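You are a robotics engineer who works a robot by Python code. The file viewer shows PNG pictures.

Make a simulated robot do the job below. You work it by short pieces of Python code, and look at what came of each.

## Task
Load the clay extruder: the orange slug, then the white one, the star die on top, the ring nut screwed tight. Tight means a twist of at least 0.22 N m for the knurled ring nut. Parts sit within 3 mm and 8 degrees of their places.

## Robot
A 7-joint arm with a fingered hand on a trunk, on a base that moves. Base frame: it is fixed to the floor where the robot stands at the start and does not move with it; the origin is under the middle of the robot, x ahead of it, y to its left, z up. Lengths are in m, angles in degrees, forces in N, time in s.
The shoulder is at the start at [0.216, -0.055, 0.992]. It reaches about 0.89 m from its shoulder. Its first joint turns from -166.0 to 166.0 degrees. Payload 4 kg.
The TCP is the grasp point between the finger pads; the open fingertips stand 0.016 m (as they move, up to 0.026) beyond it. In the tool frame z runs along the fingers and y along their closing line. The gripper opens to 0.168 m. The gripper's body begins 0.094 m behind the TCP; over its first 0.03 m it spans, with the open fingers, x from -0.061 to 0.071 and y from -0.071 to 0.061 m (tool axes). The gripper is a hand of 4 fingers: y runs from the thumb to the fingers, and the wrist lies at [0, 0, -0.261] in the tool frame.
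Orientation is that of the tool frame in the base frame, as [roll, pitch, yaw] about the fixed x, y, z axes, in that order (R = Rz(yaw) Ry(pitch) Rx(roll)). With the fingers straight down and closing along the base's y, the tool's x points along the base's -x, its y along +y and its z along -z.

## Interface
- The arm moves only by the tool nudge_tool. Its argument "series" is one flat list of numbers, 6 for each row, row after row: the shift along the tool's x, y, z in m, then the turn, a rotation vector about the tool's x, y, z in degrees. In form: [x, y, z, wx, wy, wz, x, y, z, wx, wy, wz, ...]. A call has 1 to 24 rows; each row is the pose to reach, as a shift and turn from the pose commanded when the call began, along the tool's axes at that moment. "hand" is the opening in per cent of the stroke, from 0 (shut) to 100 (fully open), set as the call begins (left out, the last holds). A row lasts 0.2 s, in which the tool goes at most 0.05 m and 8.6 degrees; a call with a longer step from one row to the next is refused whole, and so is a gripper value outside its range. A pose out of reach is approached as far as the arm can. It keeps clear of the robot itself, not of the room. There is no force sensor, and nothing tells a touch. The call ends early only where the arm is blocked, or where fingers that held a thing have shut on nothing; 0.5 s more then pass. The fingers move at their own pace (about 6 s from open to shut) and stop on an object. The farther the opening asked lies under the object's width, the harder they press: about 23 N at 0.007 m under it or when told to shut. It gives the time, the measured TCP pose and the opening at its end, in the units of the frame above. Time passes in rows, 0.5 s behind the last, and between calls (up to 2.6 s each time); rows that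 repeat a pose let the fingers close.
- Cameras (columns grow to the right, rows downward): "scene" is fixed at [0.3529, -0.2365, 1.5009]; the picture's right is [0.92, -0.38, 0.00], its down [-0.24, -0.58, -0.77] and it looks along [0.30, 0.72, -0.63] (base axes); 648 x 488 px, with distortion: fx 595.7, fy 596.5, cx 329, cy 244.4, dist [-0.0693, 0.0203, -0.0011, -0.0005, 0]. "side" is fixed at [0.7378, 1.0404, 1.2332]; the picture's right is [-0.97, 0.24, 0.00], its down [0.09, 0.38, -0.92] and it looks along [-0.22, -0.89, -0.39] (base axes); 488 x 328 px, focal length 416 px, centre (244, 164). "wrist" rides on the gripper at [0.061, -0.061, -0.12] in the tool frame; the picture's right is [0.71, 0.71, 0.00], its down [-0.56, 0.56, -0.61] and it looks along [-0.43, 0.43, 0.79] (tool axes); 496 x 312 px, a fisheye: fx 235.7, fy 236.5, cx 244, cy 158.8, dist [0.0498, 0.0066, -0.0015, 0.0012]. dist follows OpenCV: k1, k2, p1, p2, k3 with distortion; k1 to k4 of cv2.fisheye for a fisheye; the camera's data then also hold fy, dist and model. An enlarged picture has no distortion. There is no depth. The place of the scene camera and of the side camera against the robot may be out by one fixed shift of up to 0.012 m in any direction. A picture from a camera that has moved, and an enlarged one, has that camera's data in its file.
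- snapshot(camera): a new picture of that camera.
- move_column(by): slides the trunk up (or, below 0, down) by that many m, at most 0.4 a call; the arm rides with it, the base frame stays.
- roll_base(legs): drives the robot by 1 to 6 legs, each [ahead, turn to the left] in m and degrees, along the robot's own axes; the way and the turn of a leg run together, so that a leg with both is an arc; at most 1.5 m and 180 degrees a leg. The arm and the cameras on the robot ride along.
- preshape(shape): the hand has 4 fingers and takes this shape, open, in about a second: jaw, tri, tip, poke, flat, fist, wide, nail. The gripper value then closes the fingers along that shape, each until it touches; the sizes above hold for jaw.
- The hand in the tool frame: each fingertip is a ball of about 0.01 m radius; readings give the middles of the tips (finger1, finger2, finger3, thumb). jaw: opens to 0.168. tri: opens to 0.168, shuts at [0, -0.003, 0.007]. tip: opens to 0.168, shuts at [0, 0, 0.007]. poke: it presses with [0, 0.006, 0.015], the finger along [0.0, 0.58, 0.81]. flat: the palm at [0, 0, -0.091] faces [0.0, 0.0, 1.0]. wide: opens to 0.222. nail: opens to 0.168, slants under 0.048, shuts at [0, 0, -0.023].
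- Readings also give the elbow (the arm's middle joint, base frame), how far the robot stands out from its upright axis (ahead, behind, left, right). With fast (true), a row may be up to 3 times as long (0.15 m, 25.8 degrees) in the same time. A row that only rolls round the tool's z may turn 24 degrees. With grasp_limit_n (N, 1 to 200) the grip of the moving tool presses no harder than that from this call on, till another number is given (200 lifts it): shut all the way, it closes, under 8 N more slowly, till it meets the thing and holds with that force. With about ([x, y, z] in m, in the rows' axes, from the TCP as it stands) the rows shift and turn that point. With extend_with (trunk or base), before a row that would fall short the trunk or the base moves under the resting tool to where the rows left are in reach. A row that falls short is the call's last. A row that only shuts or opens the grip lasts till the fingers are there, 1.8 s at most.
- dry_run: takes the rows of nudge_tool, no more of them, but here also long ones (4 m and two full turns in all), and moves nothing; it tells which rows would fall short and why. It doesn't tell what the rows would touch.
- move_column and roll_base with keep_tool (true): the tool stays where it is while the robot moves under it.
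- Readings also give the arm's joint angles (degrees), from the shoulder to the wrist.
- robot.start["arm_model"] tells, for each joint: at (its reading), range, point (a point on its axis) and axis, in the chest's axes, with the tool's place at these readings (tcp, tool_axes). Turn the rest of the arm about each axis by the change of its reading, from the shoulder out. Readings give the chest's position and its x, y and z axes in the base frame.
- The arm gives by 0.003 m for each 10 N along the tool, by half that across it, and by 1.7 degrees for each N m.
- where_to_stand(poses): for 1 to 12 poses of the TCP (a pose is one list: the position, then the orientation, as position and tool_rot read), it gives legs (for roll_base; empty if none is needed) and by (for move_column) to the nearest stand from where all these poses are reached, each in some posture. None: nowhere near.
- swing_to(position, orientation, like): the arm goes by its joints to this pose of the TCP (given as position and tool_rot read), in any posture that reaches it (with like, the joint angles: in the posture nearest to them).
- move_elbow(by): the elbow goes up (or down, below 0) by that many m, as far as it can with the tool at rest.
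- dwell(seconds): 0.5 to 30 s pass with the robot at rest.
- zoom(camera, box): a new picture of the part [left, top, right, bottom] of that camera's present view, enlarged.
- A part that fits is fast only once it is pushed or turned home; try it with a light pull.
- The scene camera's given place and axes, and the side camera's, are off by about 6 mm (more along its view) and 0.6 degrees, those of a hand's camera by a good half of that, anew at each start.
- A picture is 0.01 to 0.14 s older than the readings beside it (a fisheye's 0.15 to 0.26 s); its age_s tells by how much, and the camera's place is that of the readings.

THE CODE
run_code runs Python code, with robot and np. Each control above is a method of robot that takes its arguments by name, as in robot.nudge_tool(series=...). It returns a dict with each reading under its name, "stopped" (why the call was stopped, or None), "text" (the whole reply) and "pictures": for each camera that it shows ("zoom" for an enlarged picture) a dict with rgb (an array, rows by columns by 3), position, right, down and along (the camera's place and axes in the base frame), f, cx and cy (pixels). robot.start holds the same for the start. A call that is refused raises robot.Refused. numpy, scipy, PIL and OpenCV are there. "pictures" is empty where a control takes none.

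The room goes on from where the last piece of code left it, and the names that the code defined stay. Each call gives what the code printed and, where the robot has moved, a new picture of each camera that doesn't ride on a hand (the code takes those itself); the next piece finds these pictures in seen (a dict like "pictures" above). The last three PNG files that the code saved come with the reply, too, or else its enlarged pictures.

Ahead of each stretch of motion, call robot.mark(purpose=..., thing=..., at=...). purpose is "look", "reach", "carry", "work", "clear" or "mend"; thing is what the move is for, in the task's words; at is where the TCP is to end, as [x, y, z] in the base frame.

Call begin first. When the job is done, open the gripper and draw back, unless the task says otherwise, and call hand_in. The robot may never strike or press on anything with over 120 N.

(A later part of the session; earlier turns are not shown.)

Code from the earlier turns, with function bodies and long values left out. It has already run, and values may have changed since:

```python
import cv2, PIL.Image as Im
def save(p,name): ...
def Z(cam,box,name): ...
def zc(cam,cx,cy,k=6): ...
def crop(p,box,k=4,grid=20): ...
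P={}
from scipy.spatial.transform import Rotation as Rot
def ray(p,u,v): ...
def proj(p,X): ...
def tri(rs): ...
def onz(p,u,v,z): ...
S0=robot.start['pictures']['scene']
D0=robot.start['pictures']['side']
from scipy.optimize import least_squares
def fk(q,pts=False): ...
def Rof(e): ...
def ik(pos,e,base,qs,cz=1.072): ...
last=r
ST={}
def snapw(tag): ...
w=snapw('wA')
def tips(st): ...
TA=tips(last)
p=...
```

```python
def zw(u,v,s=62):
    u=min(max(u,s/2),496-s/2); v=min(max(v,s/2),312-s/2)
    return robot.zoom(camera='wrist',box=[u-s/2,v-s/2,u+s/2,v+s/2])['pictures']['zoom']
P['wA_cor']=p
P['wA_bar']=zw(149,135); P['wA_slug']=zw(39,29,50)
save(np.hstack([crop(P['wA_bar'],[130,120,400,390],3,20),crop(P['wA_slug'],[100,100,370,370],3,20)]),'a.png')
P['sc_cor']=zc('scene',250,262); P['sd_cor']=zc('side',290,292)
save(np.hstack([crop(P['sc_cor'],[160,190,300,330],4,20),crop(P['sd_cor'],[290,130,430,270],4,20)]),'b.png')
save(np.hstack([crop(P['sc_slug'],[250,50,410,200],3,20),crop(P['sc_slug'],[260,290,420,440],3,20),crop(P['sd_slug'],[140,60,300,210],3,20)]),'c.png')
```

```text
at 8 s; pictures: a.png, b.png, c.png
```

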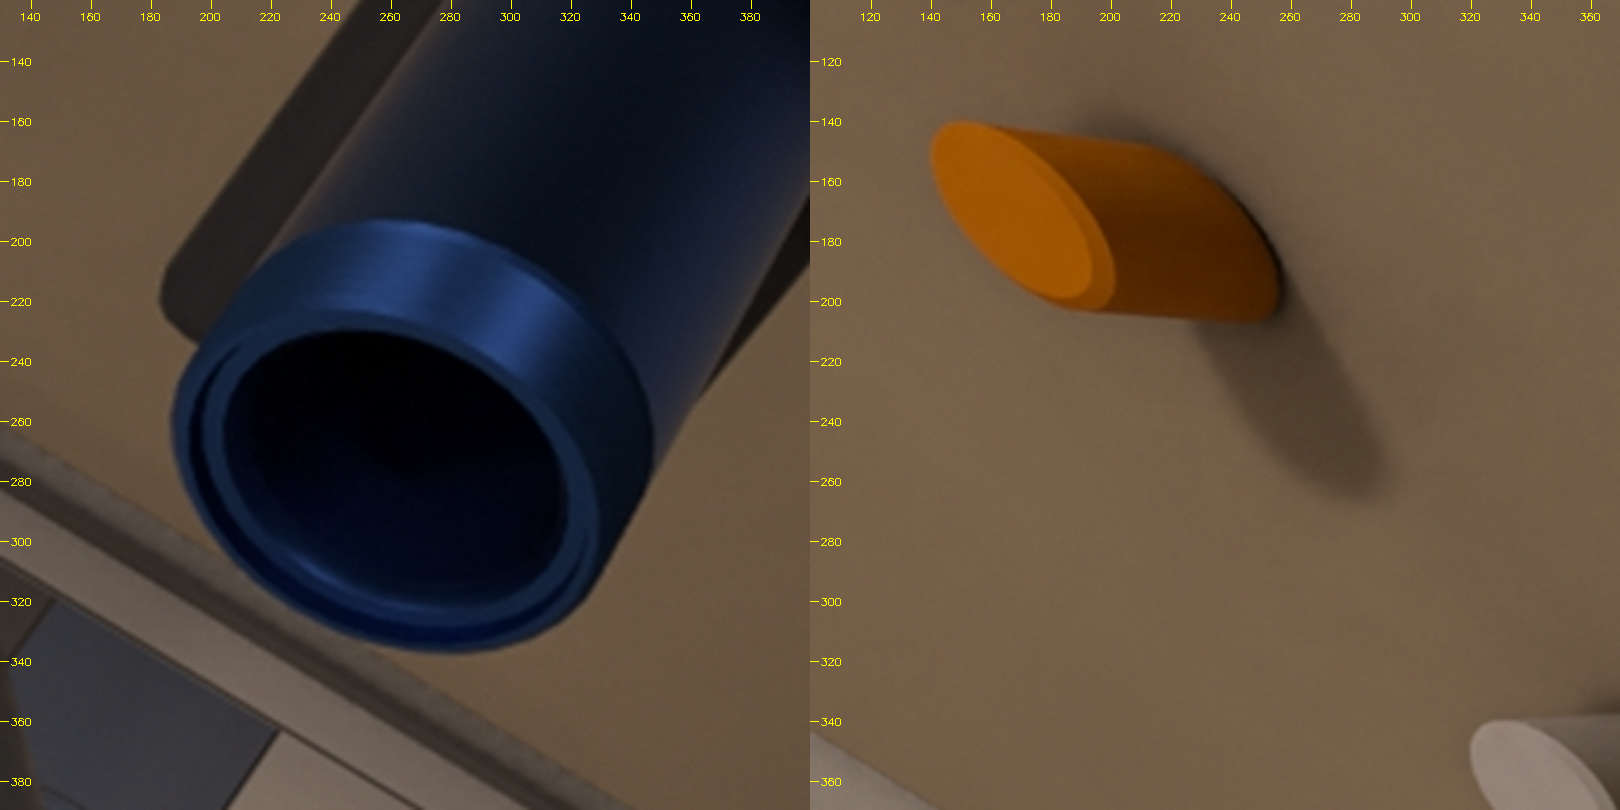

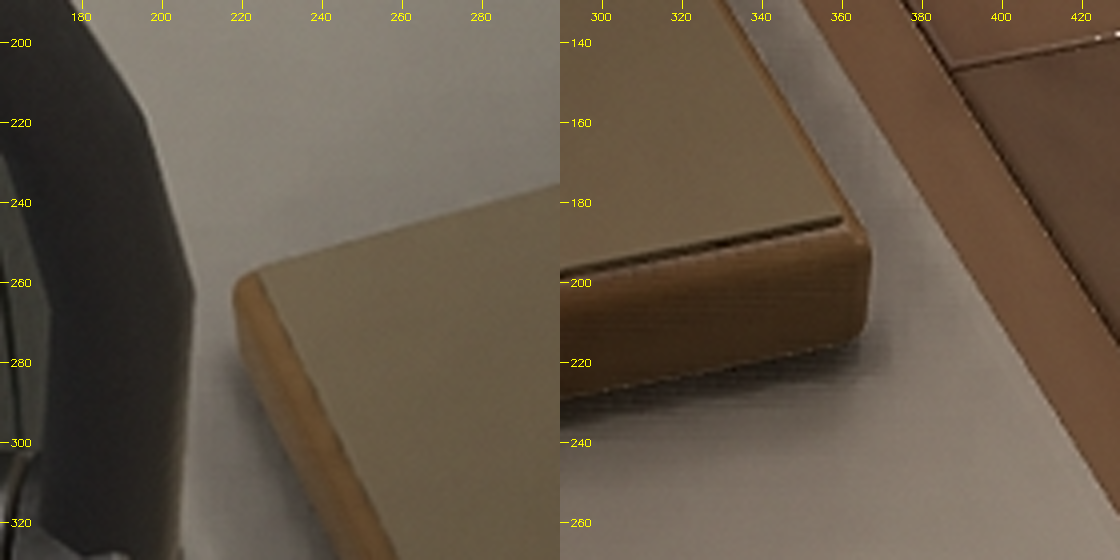

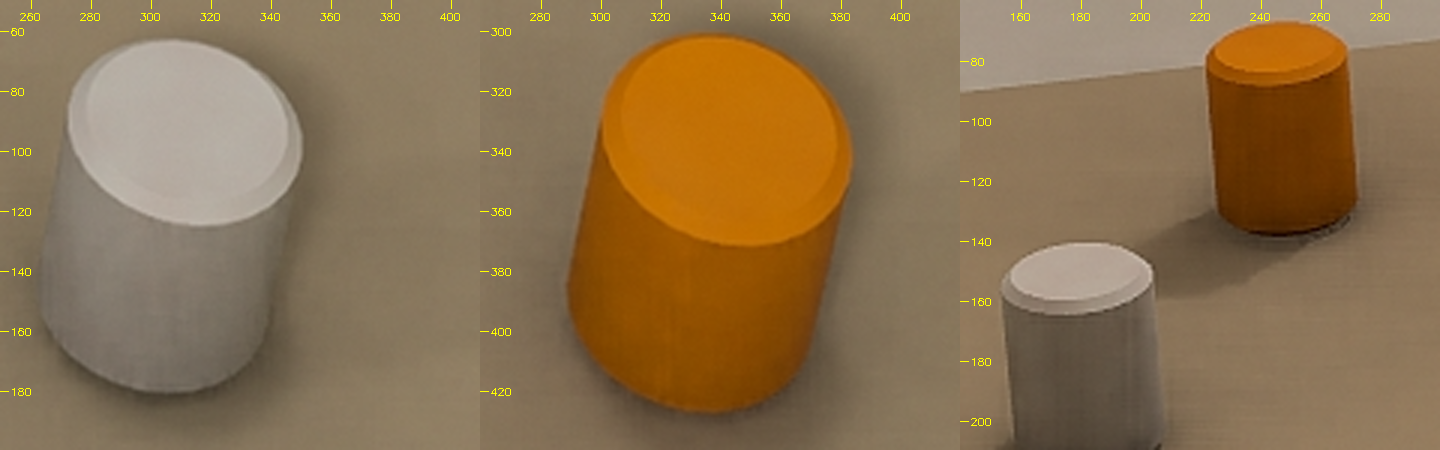

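```python
OBS=[('bar','sc_bar',310,138.5),('bar','sd_bar',241.5,56),('bar','wA_bar',258,280),
('die','sc_die',177,101),('die','sd_die',248.3,161.5),
('nut','sc_die',483.5,358),('nut','sd_nut',241.5,143.5),
('white','sc_slug',312,89.5),('white','sd_slug',179.5,150),
('orange','sc_slug',342.7,331),('orange','sd_slug',245.8,75),('orange','wA_slug',167,169.5),
('cor','sc_cor',223.5,257),('cor','sd_cor',360,183),('cor','wA_cor',264,64)]
KN={}
for i in range(4): KN['tA%d'%i]=(TA[i],0.002)
OBS+=[('tA3','scA_f',181,400),('tA2','scA_f',484,140),('tA1','sdA_f',171,236),('tA0','sdA_f',334,115),('tA2','sdA_f2',108,262),('tA3','sdA_f2',346,170)]
CAL={'sc':np.zeros(6),'sd':np.zeros(6),'w':np.zeros(6)}
def ctype(k): return 'w' if k[0]=='w' else k[:2]
def corr(k,cal=None,p=None):
    p=dict(P[k] if p is None else p); c=(cal or CAL)[ctype(k)]
    R=np.stack([p['right'],p['down'],p['along']],1)
    U,_,Vt=np.linalg.svd(R); R=U@Vt
    p['position']=np.array(p['position'])+R@c[:3]
    R=R@Rot.from_rotvec(c[3:]).as_matrix()
    p['right'],p['down'],p['along']=R.T
    return p
PT={}
EXTRA=[]
def BA(verbose=True):
    names=sorted({o[0] for o in OBS})
    for n in names:
        if n not in PT:
            PT[n]=KN[n][0].copy() if n in KN else tri([ray(corr(k),u,v) for m,k,u,v in OBS if m==n])[0]
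    x0=np.r_[CAL['sc'],CAL['sd'],CAL['w'],np.concatenate([PT[n] for n in names])]
    def un(x): return {'sc':x[:6],'sd':x[6:12],'w':x[12:18]},{n:x[18+3*i:21+3*i] for i,n in enumerate(names)}
    def f(x,show=False):
        cal,pt=un(x);res=[];C={}
        for n,k,u,v in OBS:
            if k not in C: C[k]=corr(k,cal)
            p=C[k]; e=(proj(p,pt[n])[0]-[u,v])*((pt[n]-p['position'])@p['along'])/p['f']
            if show: print('  ',n,k,(e*1000).round(2))
            res+=list(e/(0.0006 if k[0]=='w' else 0.0003))
        for n in names:
            if n in KN: res+=list((pt[n]-KN[n][0])/KN[n][1])
        for c,(a,b) in {'sc':(0.008,0.5),'sd':(0.008,0.5),'w':(0.003,0.3)}.items():
            res+=list(cal[c][:3]/a)+list(np.degrees(cal[c][3:])/b)
        for g in EXTRA: res+=list(np.atleast_1d(g(pt)))
        return np.array(res)
    r=least_squares(f,x0,x_scale=0.001)
    cal,pt=un(r.x); CAL.update(cal); PT.update(pt)
    if verbose: f(r.x,True)
    print('cost',r.cost)
    for c in CAL: print(c,(CAL[c][:3]*1000).round(1),np.degrees(CAL[c][3:]).round(2))
    for n in names: print(n,PT[n], ((PT[n]-KN[n][0])*1000).round(1) if n in KN else '')
EXTRA+=[lambda p:(p['orange'][2]-p['white'][2])/0.0003, lambda p:(p['die'][2]-p['cor'][2]-0.002)/0.0005, lambda p:(p['orange'][2]-p['cor'][2]-0.024)/0.001]
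BA()
```

```text
bar sc_bar [ 0.03 -0.  ]
   bar sd_bar [-0.03 -0.04]
   bar wA_bar [ 0.25 -0.16]
   die sc_die [ 0.01 -0.03]
   die sd_die [ 0.01 -0.03]
   nut sc_die [ 0.14 -0.06]
   nut sd_nut [0.14 0.05]
   white sc_slug [-0.11  0.02]
   white sd_slug [-0.1  -0.09]
   orange sc_slug [-0.08  0.07]
   orange sd_slug [-0.08  0.06]
   orange wA_slug [-0.03  0.03]
   cor sc_cor [-0.02  0.03]
   cor sd_cor [0.05 0.01]
   cor wA_cor [-0.22  0.14]
   tA3 scA_f [0.34 0.01]
   tA2 scA_f [-0.32 -0.01]
   tA1 sdA_f [-0.03  0.01]
   tA0 sdA_f [-0.03  0.02]
   tA2 sdA_f2 [-0.28  0.04]
   tA3 sdA_f2 [ 0.34 -0.03]
cost 11.626354675698261
sc [ 7.1  7.6 18.2] [0.32 0.41 0.22]
sd [-2.1 11.5 -9.3] [ 0.04  0.01 -0.04]
w [0.1 0.2 3.3] [-0.13 -0.1  -0.11]
bar [0.6229 0.4932 0.9767] 
cor [0.522  0.5795 0.786 ] 
die [0.7555 0.5088 0.7879] 
nut [0.7774 0.3622 0.8013] 
orange [0.6935 0.1342 0.8103] 
tA0 [0.3835 0.5349 1.1043] [-1.3  0.7  1.1]
tA1 [0.479  0.6261 1.1037] [-1.1  0.5  0.8]
tA2 [0.5719 0.5301 1.1038] [ 1.6 -1.   0.9]
tA3 [0.4759 0.4377 1.1032] [-0.8 -1.9 -0.1]
white [0.7233 0.1956 0.8102]
at 8 s; pictures: none, as the robot has not moved
```

```python
cmd={'p':np.array(last['position'],float),'R':Rof(last['tool_rot'])}
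def Rdown(yaw): return Rof([180,0,yaw])
def rows_of(path):
    s=[]
    for p,R in path:
        s+=list(cmd['R'].T@(np.array(p)-cmd['p']))+list(np.degrees(Rot.from_matrix(cmd['R'].T@R).as_rotvec()))
    return [float(x) for x in s]
LOG=[]
def run(path,hand=None,**kw):
    global last
    a=dict(series=rows_of(path),**kw)
    if hand is not None: a['hand']=float(hand)
    r=robot.nudge_tool(**a); last=r
    cmd['p']=np.array(path[-1][0],float); cmd['R']=path[-1][1]
    LOG.append((cmd['p'].copy(),cmd['R'].copy(),r))
    print('stopped',r['stopped'],'t',r['clock'],'pos',r['position'],'cmd',cmd['p'],'rot',r['tool_rot'],'open',r['opening'])
    print('  q',r['joint angles'],'tips',r['fingertips'],'chest',r['chest position'])
    if r['stopped']: print(r['text'])
    return r
def bez(ctrl,n,R1=None,ease=True):
    C=np.array([cmd['p']]+[np.array(c,float) for c in ctrl]); R0=cmd['R']; R1=R0 if R1 is None else R1
    from math import comb
    t=np.linspace(0,1,400); m=len(C)-1
    B=sum(comb(m,i)*((1-t)**(m-i)*t**i)[:,None]*C[i] for i in range(m+1))
    L=np.r_[0,np.cumsum(np.linalg.norm(np.diff(B,axis=0),axis=1))]
    rv=Rot.from_matrix(R0.T@R1).as_rotvec(); out=[]
    for k in range(1,n+1):
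        s=k/n
        if ease: s=0.25*s+0.75*(3*s*s-2*s**3)
        p=np.array([np.interp(s*L[-1],L,B[:,j]) for j in range(3)]) if L[-1]>1e-9 else C[-1]
        out.append((p,R0@Rot.from_rotvec(rv*s).as_matrix()))
    return out
def dry(path): print(robot.dry_run(series=rows_of(path))['text'])
o=PT['orange']
path=bez([[0.58,0.33,1.10],[o[0],o[1],1.02],[o[0],o[1],0.86]],22,Rdown(119))
dry(path)
robot.mark(purpose='reach',thing='orange slug',at=[o[0],o[1],0.812])
r=run(path,hand=25)
print(r['pictures'].keys())
w=snapw('wB'); save(crop(w,[0,0,496,312],2,40),'w.png')
```

```text
every row is in reach
fingertips at the last pose, as now bent (base frame): [[0.648, 0.215, 0.854], [0.774, 0.179, 0.854], [0.738, 0.053, 0.854], [0.612, 0.089, 0.854]]
stopped None t 12.9 pos [0.6928, 0.1327, 0.8598] cmd [0.6935 0.1342 0.86  ] rot [-179.7, -0.2, 119.2] open 0.0422
  q [59.9, -55.4, 26.7, 106.2, 0.1, 47.4, -34.7] tips [[0.0297, 0.0004, 0.0071], [0.0002, 0.0299, 0.0071], [-0.0293, 0.0006, 0.008], [0.0001, -0.0305, 0.0051]] chest [0.172, 0.3167, 1.0727]
dict_keys([])
at 13 s; pictures: scene, side, w.png
```

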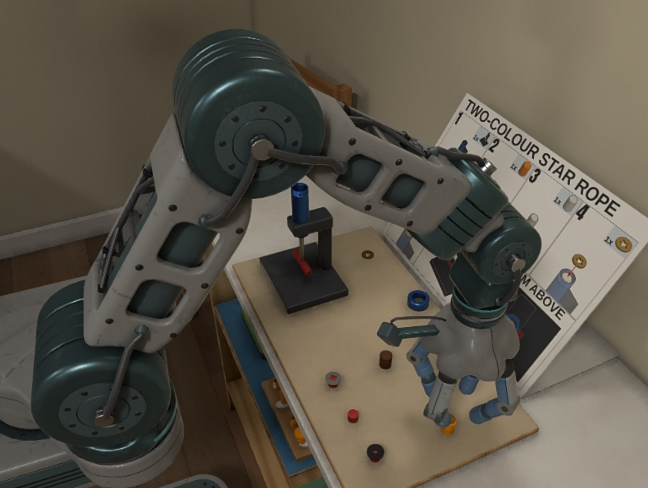

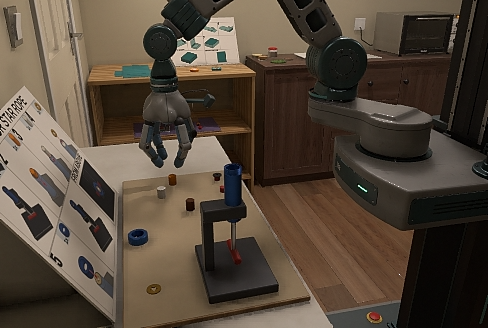

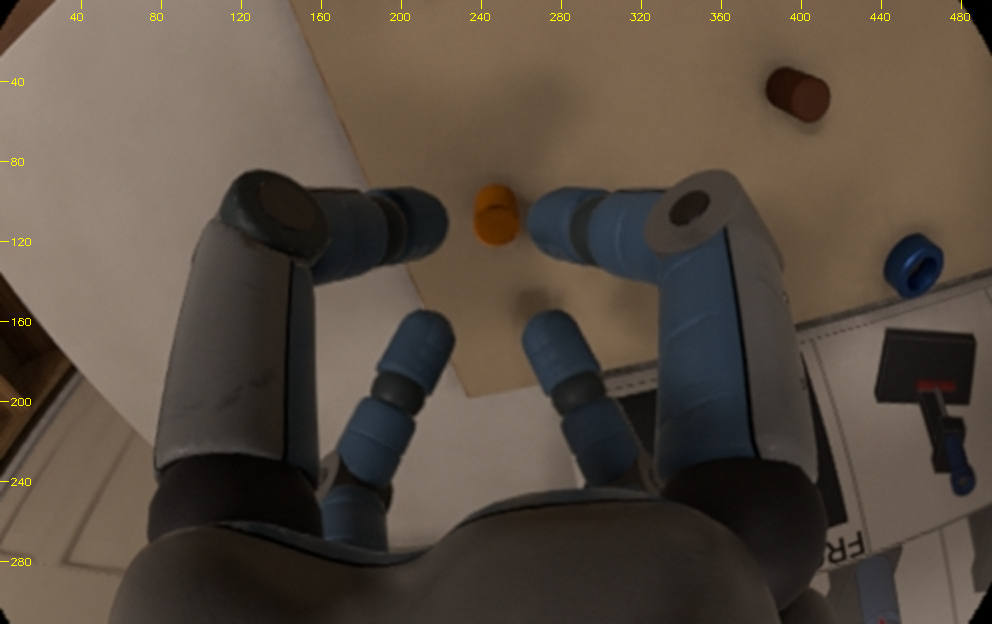

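```python
P['wB_or']=zw(248,112); P['wB_nut']=zw(457,132); P['wB_cor']=zw(236,180);P['wB_br']=zw(402,48)
P['sc_br']=zc('scene',386,360); P['sc_cor2']=zc('scene',520,420); P['sd_cor2']=zc('side',155,170)
save(np.hstack([crop(P['wB_or'],[150,120,350,350],3,20),crop(P['wB_nut'],[120,120,370,350],3,20)]),'a.png')
save(np.hstack([crop(P['wB_cor'],[170,330,300,460],3,20),crop(P['sc_cor2'],[370,230,500,360],3,20),crop(P['sd_cor2'],[0,160,130,290],3,20),crop(P['sc_br'],[260,160,390,290],3,20)]),'b.png')
save(np.hstack([crop(P['wB_br'],[130,130,400,400],2,20),crop(P['sd_slug'],[290,180,425,315],4,20),crop(P['sd_cor2'],[180,0,480,270],2,20)]),'c.png')
```

```text
at 13 s; pictures: a.png, b.png, c.png
```

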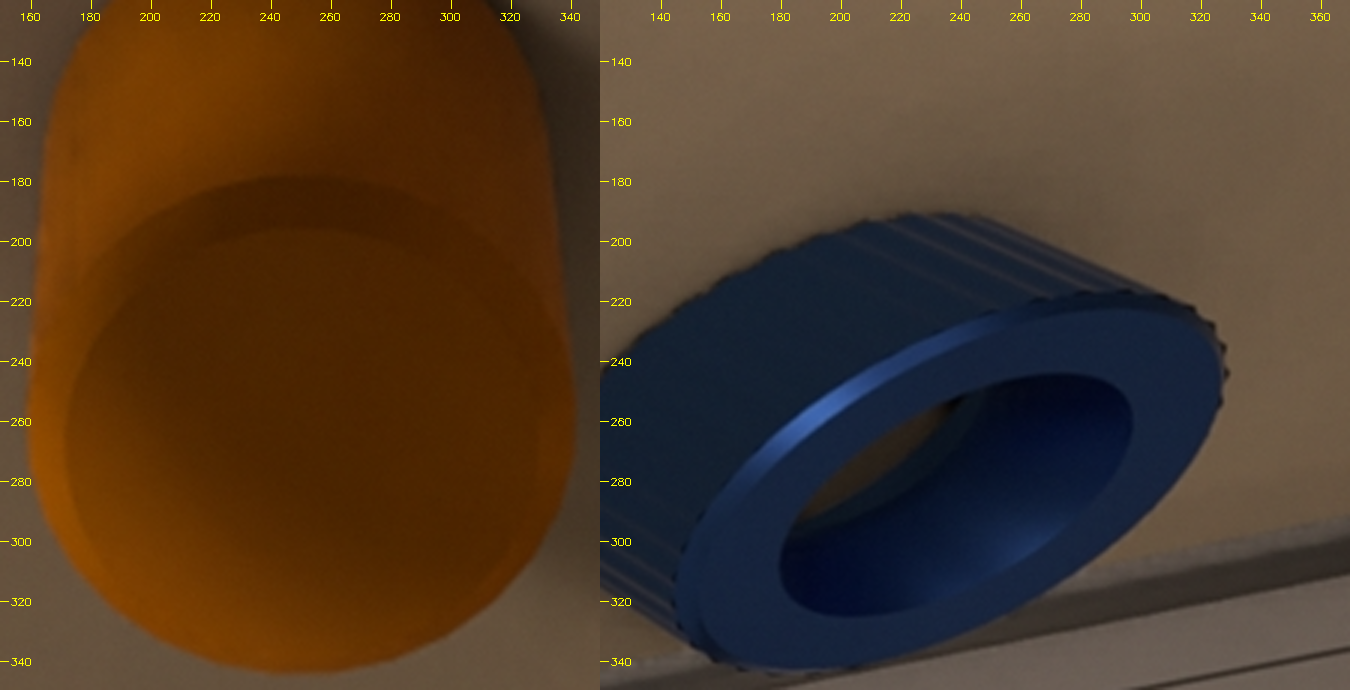

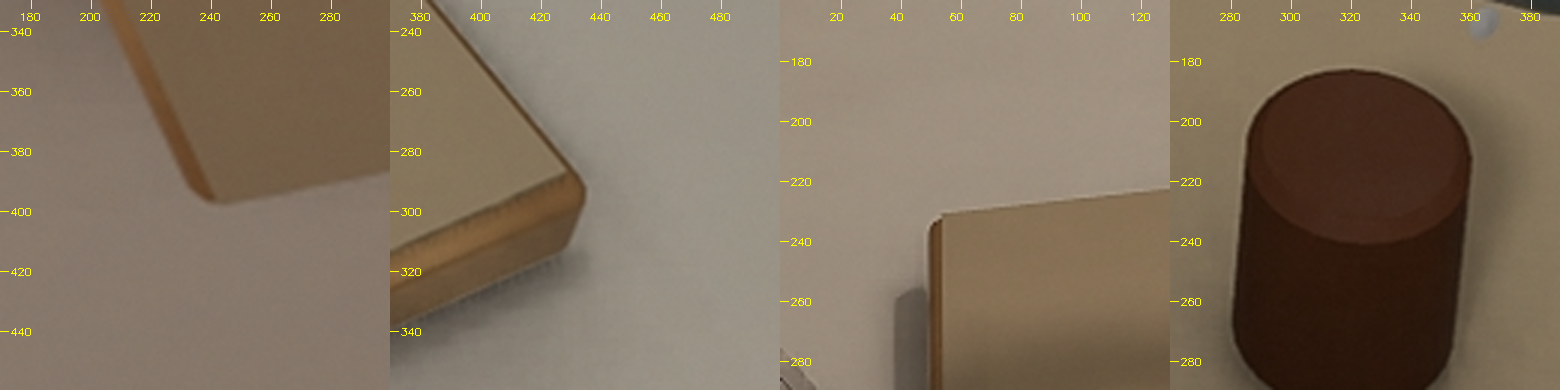

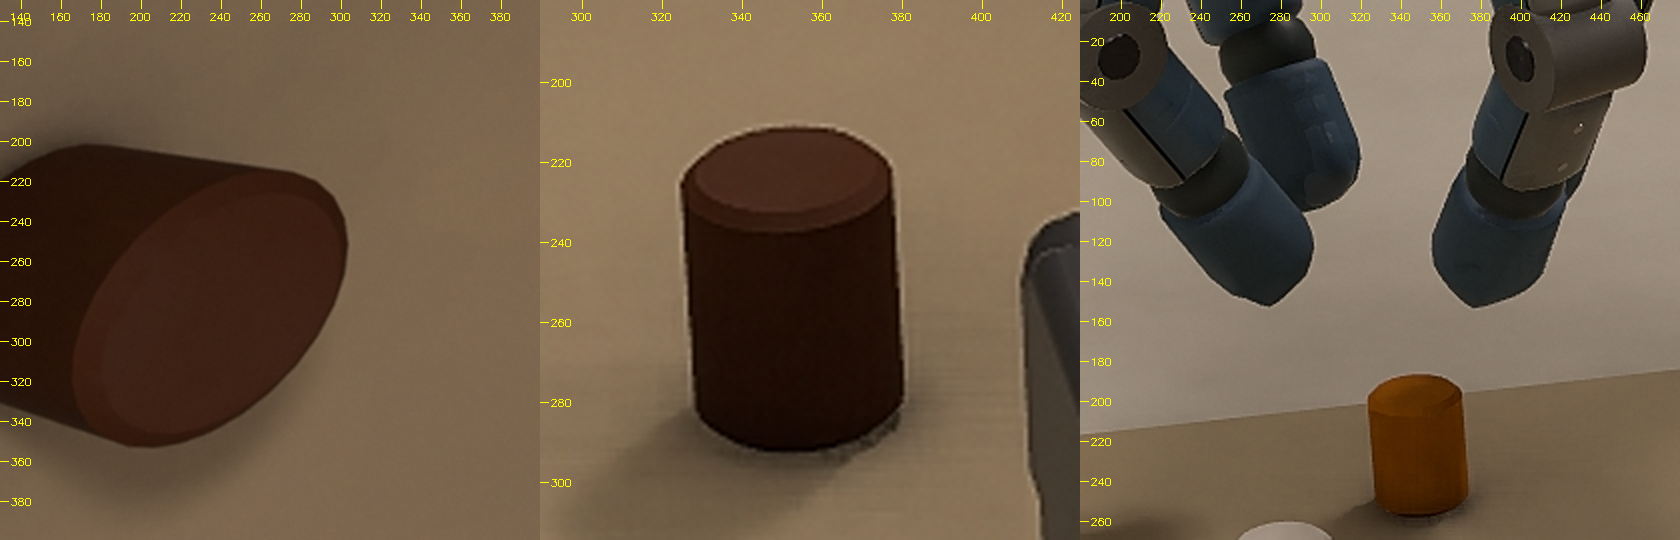

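```python
OBS+=[('orange','wB_or',250.5,267.5),('nut','wB_nut',238.5,284.5),('cor2','wB_cor',241.5,397),('cor2','sc_cor2',428,286),('cor2','sd_cor2',53.5,230.5),
('brown','sc_br',323,207.5),('brown','sd_slug',351.5,222),('brown','wB_br',240,285.5)]
EXTRA+=[lambda p:(p['cor2'][2]-p['cor'][2])/0.0005,lambda p:(p['brown'][2]-p['white'][2])/0.0003]
BA()
def overlay_tips(k,st,r=0.01,scale=2):
    p=corr(k); im=cv2.resize(p['rgb'],None,fx=scale,fy=scale,interpolation=cv2.INTER_CUBIC)
    im=(255*(im/255.)**0.7).astype(np.uint8)
    for T in tips(st):
        d=T-p['position']; d/=np.linalg.norm(d); a=np.cross(d,[0,0,1.]);a/=np.linalg.norm(a);b=np.cross(d,a)
        th=np.linspace(0,2*np.pi,40); uv=proj(p,T+r*(np.cos(th)[:,None]*a+np.sin(th)[:,None]*b))
        cv2.polylines(im,[np.round(((uv+.5)*scale-.5)*16).astype(np.int32)],True,(255,255,0),1,cv2.LINE_AA,4)
    return im
P['wB_f']=zw(244,140,140); P['sdB_f']=zc('side',168,160); P['scB_f']=zc('scene',458,402)
save(overlay_tips('wB_f',last),'a.png'); save(overlay_tips('sdB_f',last),'b.png'); save(overlay_tips('scB_f',last,scale=1.5),'c.png')
```

```text
bar sc_bar [ 0.05 -0.01]
   bar sd_bar [-0.01 -0.04]
   bar wA_bar [ 0.23 -0.15]
   die sc_die [ 0.03 -0.03]
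   die sd_die [ 0.04 -0.  ]
   nut sc_die [ 0.13 -0.11]
   nut sd_nut [0.12 0.03]
   white sc_slug [-0.16  0.05]
   white sd_slug [-0.16 -0.09]
   orange sc_slug [-0.16  0.05]
   orange sd_slug [-0.17  0.05]
   orange wA_slug [ 0.06 -0.09]
   cor sc_cor [-0.04  0.03]
   cor sd_cor [0.03 0.03]
   cor wA_cor [-0.28  0.14]
   tA3 scA_f [0.36 0.02]
   tA2 scA_f [-0.29 -0.  ]
   tA1 sdA_f [-0.03  0.01]
   tA0 sdA_f [-0.04  0.02]
   tA2 sdA_f2 [-0.26  0.04]
   tA3 sdA_f2 [ 0.35 -0.05]
   orange wB_or [-0.18  0.07]
   nut wB_nut [-0.11 -0.16]
   cor2 wB_cor [0.2  0.24]
   cor2 sc_cor2 [ 0.12 -0.03]
   cor2 sd_cor2 [0.16 0.04]
   brown sc_br [-0.01  0.03]
   brown sd_slug [-0.04 -0.03]
   brown wB_br [ 0.1  -0.04]
cost 12.476366020060448
sc [ 5.7  7.  18.8] [0.29 0.48 0.26]
sd [-2.9 11.1 -9.2] [0.01 0.09 0.01]
w [0.4 0.2 3.4] [-0.16 -0.12 -0.08]
bar [0.6228 0.4934 0.9768] 
brown [0.6674 0.2684 0.8103] 
cor [0.5221 0.5798 0.7861] 
cor2 [0.8097 0.0872 0.786 ] 
die [0.7555 0.5088 0.788 ] 
nut [0.7771 0.3623 0.8016] 
orange [0.693  0.1348 0.8104] 
tA0 [0.3833 0.535  1.1042] [-1.5  0.8  1. ]
tA1 [0.479  0.6261 1.1037] [-1.1  0.5  0.8]
tA2 [0.5718 0.5303 1.1039] [ 1.6 -0.9  1. ]
tA3 [0.4758 0.4382 1.1032] [-0.8 -1.4 -0.1]
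white [0.7229 0.196  0.8104]
at 13 s; pictures: a.png, b.png, c.png
```

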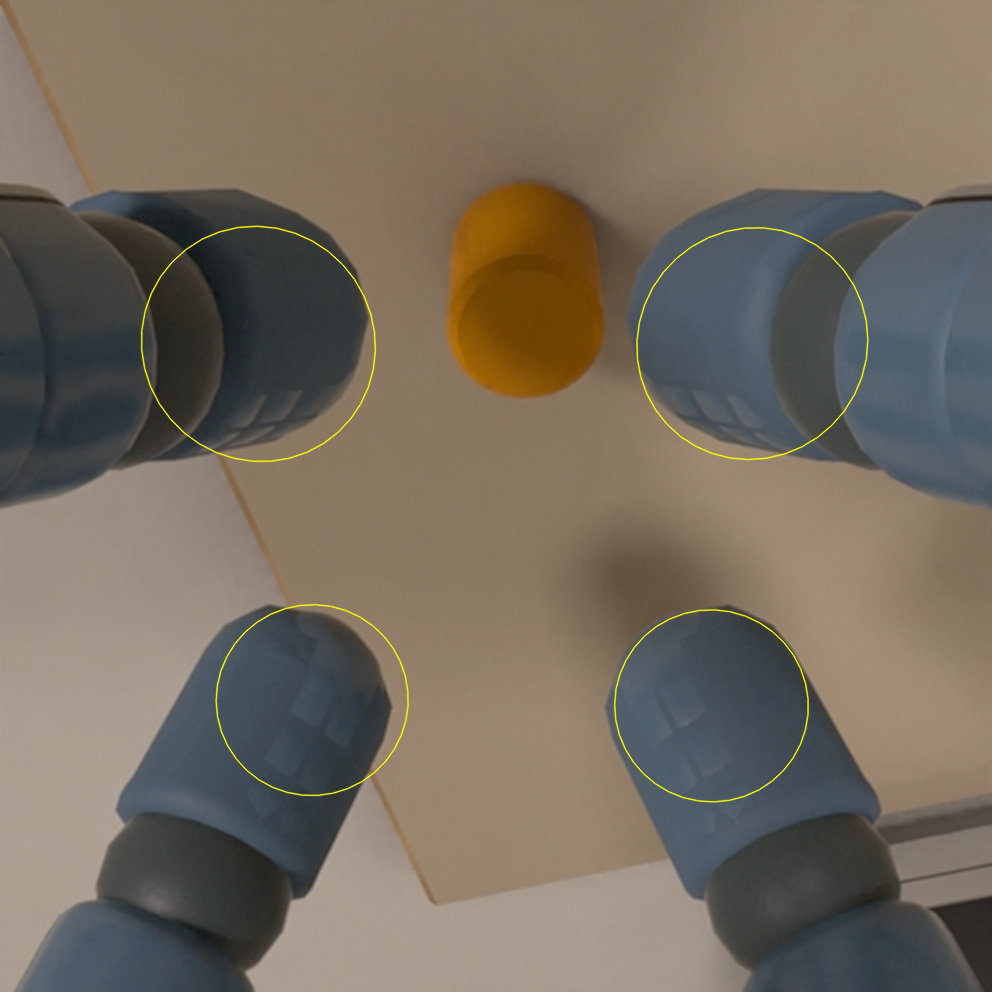

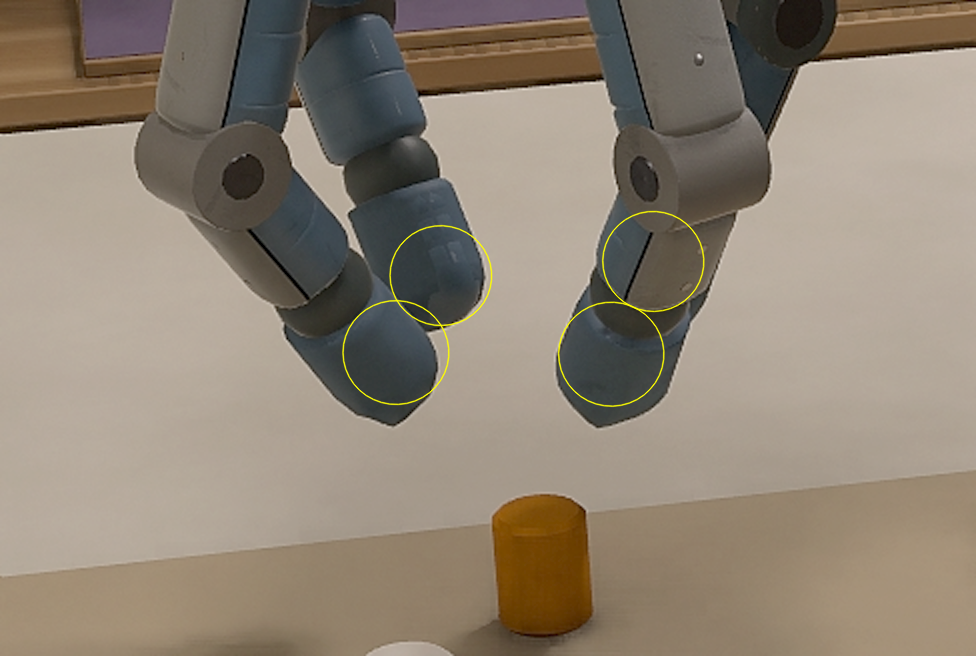

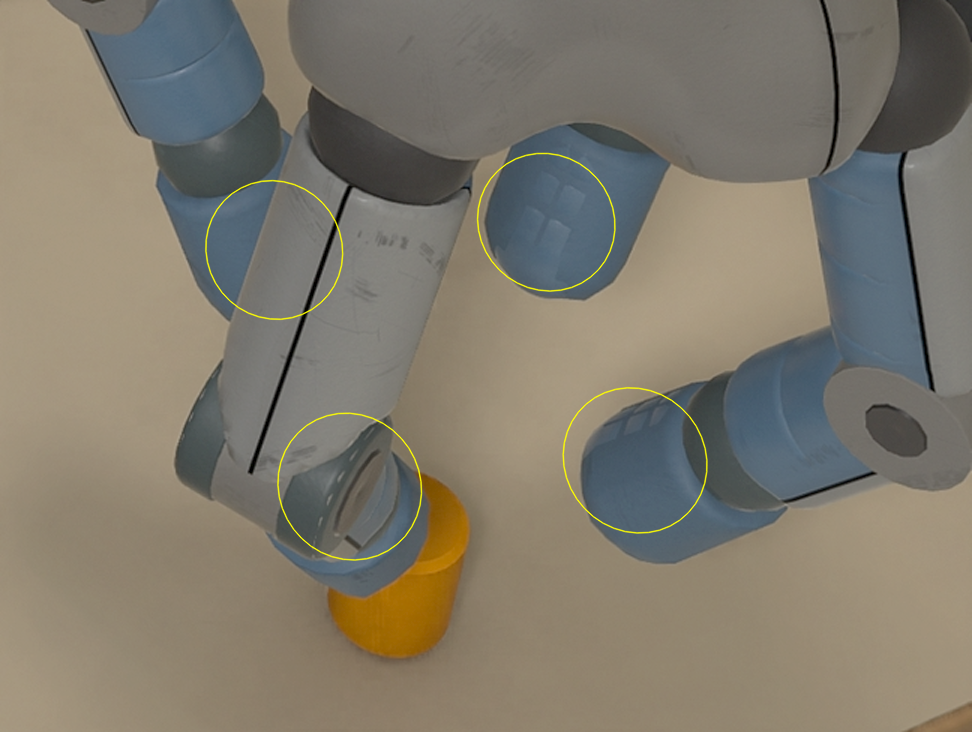

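```python
import inspect
EXC=[]
def BA(verbose=False):
    names=sorted({o[0] for o in OBS})
    for n in names:
        if n not in PT:
            PT[n]=KN[n][0].copy() if n in KN else tri([ray(corr(k),u,v) for m,k,u,v in OBS if m==n])[0]
    x0=np.r_[CAL['sc'],CAL['sd'],CAL['w'],np.concatenate([PT[n] for n in names])]
    def un(x): return {'sc':x[:6],'sd':x[6:12],'w':x[12:18]},{n:x[18+3*i:21+3*i] for i,n in enumerate(names)}
    def f(x,show=False):
        cal,pt=un(x);res=[];C={}
        for n,k,u,v in OBS:
            if k not in C: C[k]=corr(k,cal)
            p=C[k]; e=(proj(p,pt[n])[0]-[u,v])*((pt[n]-p['position'])@p['along'])/p['f']
            if show and np.linalg.norm(e)>0.0003: print('  ',n,k,(e*1000).round(2))
            res+=list(e/(0.0006 if k[0]=='w' else 0.0003))
        for n in names:
            if n in KN: res+=list((pt[n]-KN[n][0])/KN[n][1])
        for c,(a,b) in {'sc':(0.01,0.5),'sd':(0.01,0.5),'w':(0.003,0.3)}.items():
            res+=list(cal[c][:3]/a)+list(np.degrees(cal[c][3:])/b)
        for g in EXTRA: res+=list(np.atleast_1d(g(pt)))
        for g in EXC:
            res+=list(np.atleast_1d(g(pt,cal)))
            if show: print('  exc',g(pt,cal))
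        return np.array(res)
    r=least_squares(f,x0,x_scale=0.001)
    cal,pt=un(r.x); CAL.update(cal); PT.update(pt)
    f(r.x,True)
    print('cost',r.cost)
    for c in CAL: print(c,(CAL[c][:3]*1000).round(1),np.degrees(CAL[c][3:]).round(2))
    for n in names:
        if n not in KN or verbose: print(n,PT[n], ((PT[n]-KN[n][0])*1000).round(1) if n in KN else '')
def tool2w(st,x): return np.array(st['position'])+Rof(st['tool_rot'])@np.array(x)
def w2tool(st,X): return Rof(st['tool_rot']).T@(np.array(X)-np.array(st['position']))
stB=last
EXC+=[lambda pt,cal:(proj(corr('wB_f',cal),[tool2w(stB,[.015,-.015,.007]),tool2w(stB,[-.015,.015,.007])])[:,0]-[248.75,249.25])/1.0]
TB=np.array([tool2w(stB,x) for x in [[.03,0,.007],[0,.03,.007],[-.03,0,.007],[0,-.03,.007]]])
for i in range(4): KN['tB%d'%i]=(TB[i],np.array([.001,.001,.002]))
OBS+=[('tB0','sdB_f',609/2,361/2),('tB1','sdB_f',385/2,362/2),('tB2','sdB_f',434/2,280/2),('tB1','scB_f',553/1.5,229/1.5),('tB2','scB_f',652/1.5,477/1.5)]
BA(True)
```

```text
cor wA_cor [-0.6   0.17]
   tA3 scA_f [0.32 0.01]
   tA3 sdA_f2 [ 0.3  -0.02]
   orange wB_or [-0.36  0.11]
  exc [ 0.4657 -0.3739]
cost 14.168400591762275
sc [ 5.9  6.8 21. ] [0.32 0.41 0.26]
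sd [-2.1 11.4 -7.3] [ 0.11  0.09 -0.05]
w [ 1.2 -0.5  2. ] [-0.27 -0.12 -0.12]
bar [0.6219 0.4935 0.9776] 
brown [0.6662 0.2689 0.8119] 
cor [0.5214 0.5796 0.7877] 
cor2 [0.808  0.0885 0.7877] 
die [0.7539 0.5089 0.7895] 
nut [0.7755 0.3627 0.803 ] 
orange [0.6918 0.1357 0.8121] 
tA0 [0.3833 0.5349 1.1047] [-1.5  0.7  1.5]
tA1 [0.4789 0.6261 1.1041] [-1.3  0.4  1.2]
tA2 [0.5712 0.5304 1.1042] [ 0.9 -0.8  1.3]
tA3 [0.4755 0.4381 1.1037] [-1.2 -1.5  0.4]
tB0 [0.6778 0.159  0.8525] [-0.3  0.1 -0.4]
tB1 [0.7193 0.148  0.8518] [ 0.3  0.7 -0.8]
tB2 [0.7077 0.106  0.8514] [ 0.3 -0.5 -1.3]
white [0.7215 0.1968 0.812 ]
at 13 s; pictures: none, as the robot has not moved
```

```python
OFF=cmd['p']-np.array(last['position']); print(OFF)
o=PT['orange']; tgt=np.array([o[0],o[1],0.8128])+OFF
r=run(bez([tgt],6),hand=16)
def look(tag,X=None,s=110):
    X=tool2w(last,[0,0,0.01]) if X is None else X
    snapw('w'+tag)
    u,v=proj(corr('w'+tag),X)[0]; P['w%s_z'%tag]=zw(u,v,s)
    P['sc0']=S0;P['sd0']=D0
    u,v=proj(corr('sc0'),X)[0]; P['sc%s_z'%tag]=zc('scene',u,v)
    u,v=proj(corr('sd0'),X)[0]; P['sd%s_z'%tag]=zc('side',u,v)
    ST[tag]=last
def gam(im,g=0.7): return (255*(im/255.)**g).astype(np.uint8)
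def show(tag):
    save(gam(crop(P['w%s_z'%tag],[0,0,496,496],2,20)),'a.png')
    save(gam(crop(P['sc%s_z'%tag],[174,114,474,374],3,20)),'b.png')
    save(gam(crop(P['sd%s_z'%tag],[104,44,384,284],3,20)),'c.png')
look('C'); show('C')
```

```text
[0.0007 0.0015 0.0002]
stopped None t 14.6 pos [0.6934, 0.1373, 0.813] cmd [0.6926 0.1373 0.813 ] rot [-179.7, -0.2, 119.2] open 0.0272
  q [59.3, -55.2, 32.7, 107.6, 0.1, 39.9, -34.4] tips [[0.023, 0.0003, 0.0057], [0.0003, 0.0231, 0.0058], [-0.0234, 0.0002, 0.0064], [0.0005, -0.0222, 0.0071]] chest [0.1719, 0.3166, 1.0726]
at 15 s; pictures: scene, side, a.png, b.png, c.png
```

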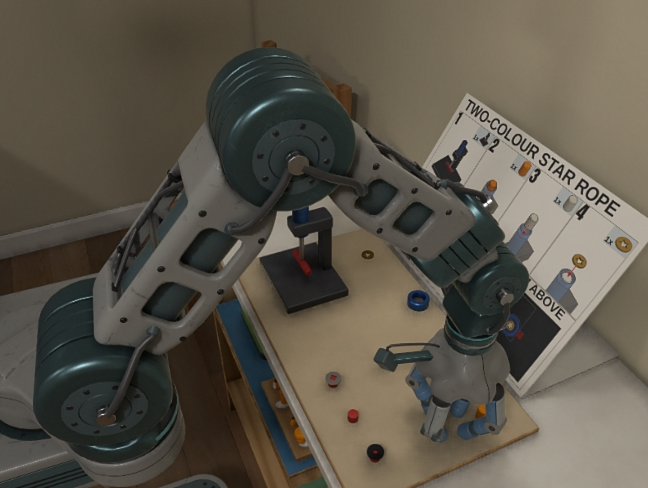

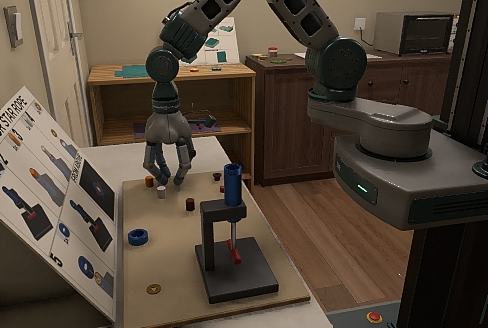

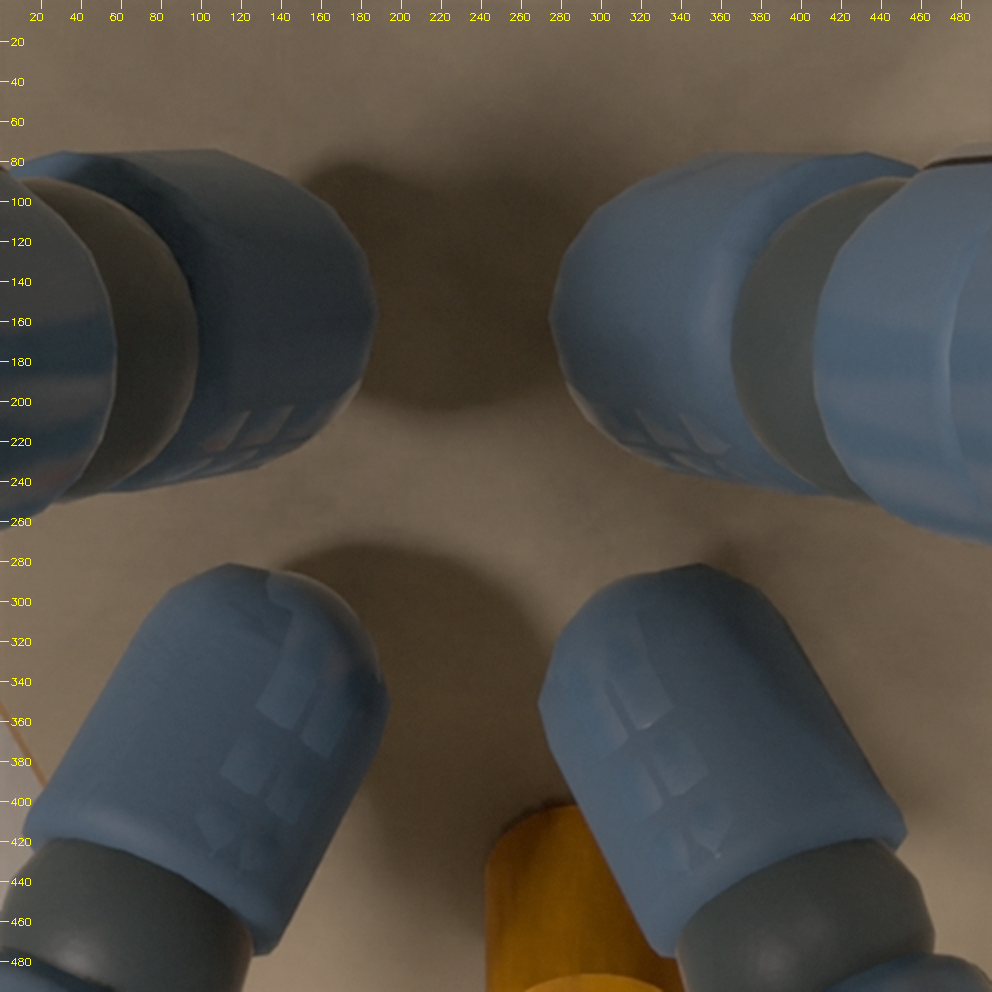

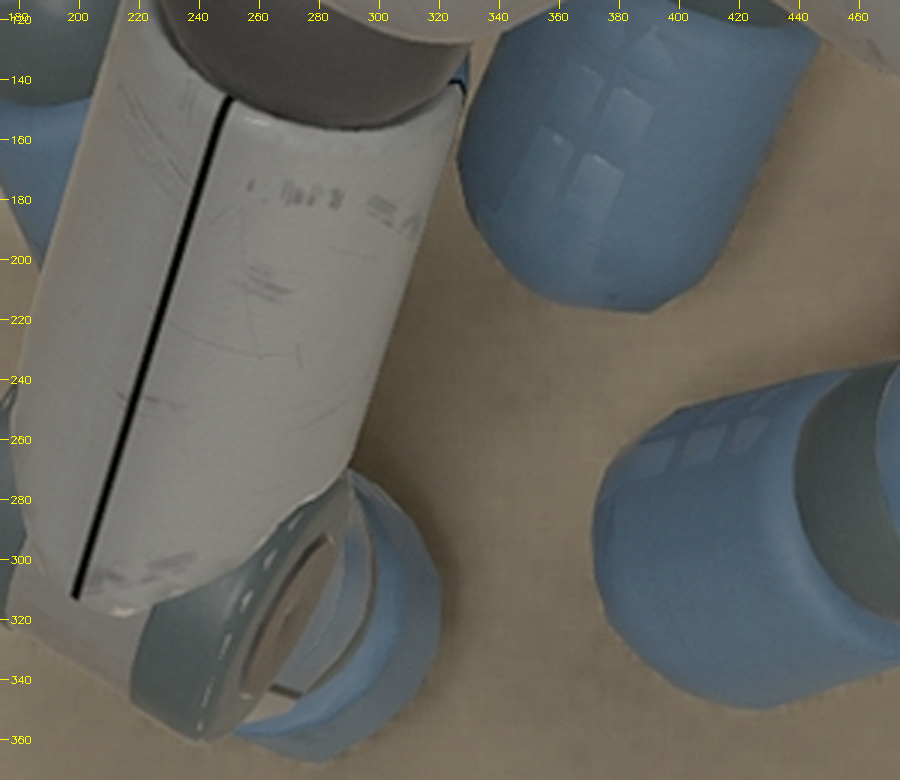

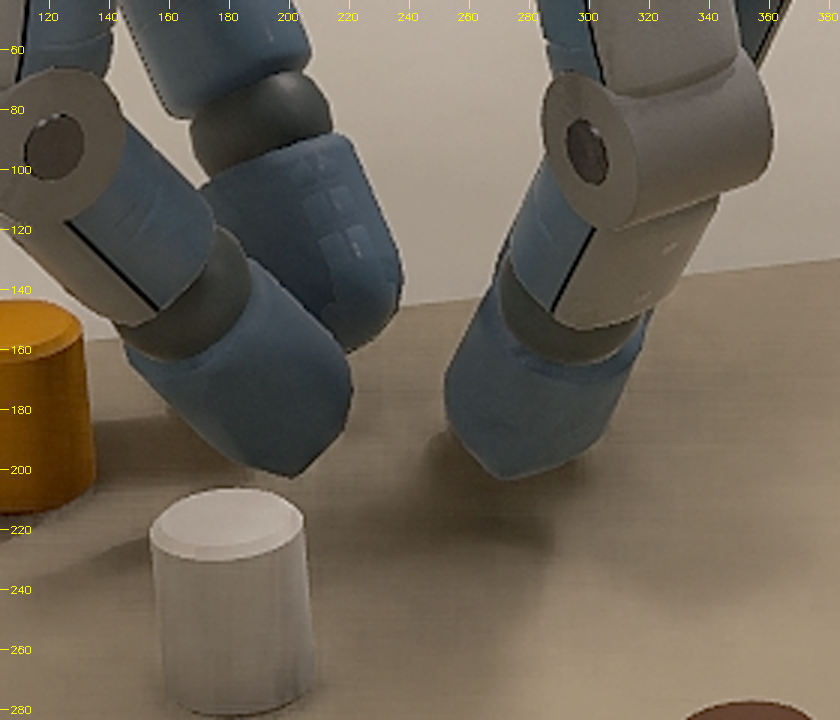

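```python
P['sdC_o']=zc('side',155,183); P['scC_o']=zc('scene',480,410)
u,v=proj(corr('wC'),[0.747,0.128,0.812])[0]; P['wC_o']=zw(u,v-5,70)
save(gam(crop(P['wC_o'],[0,0,496,496],2,20)),'a.png')
save(gam(np.hstack([crop(P['sdC_o'],[140,90,340,290],4,20),crop(P['scC_o'],[240,150,440,350],4,20)])),'b.png')
save(gam(crop(P['wC'],[0,0,496,312],2,40)),'c.png')
```

```text
at 15 s; pictures: a.png, b.png, c.png
```

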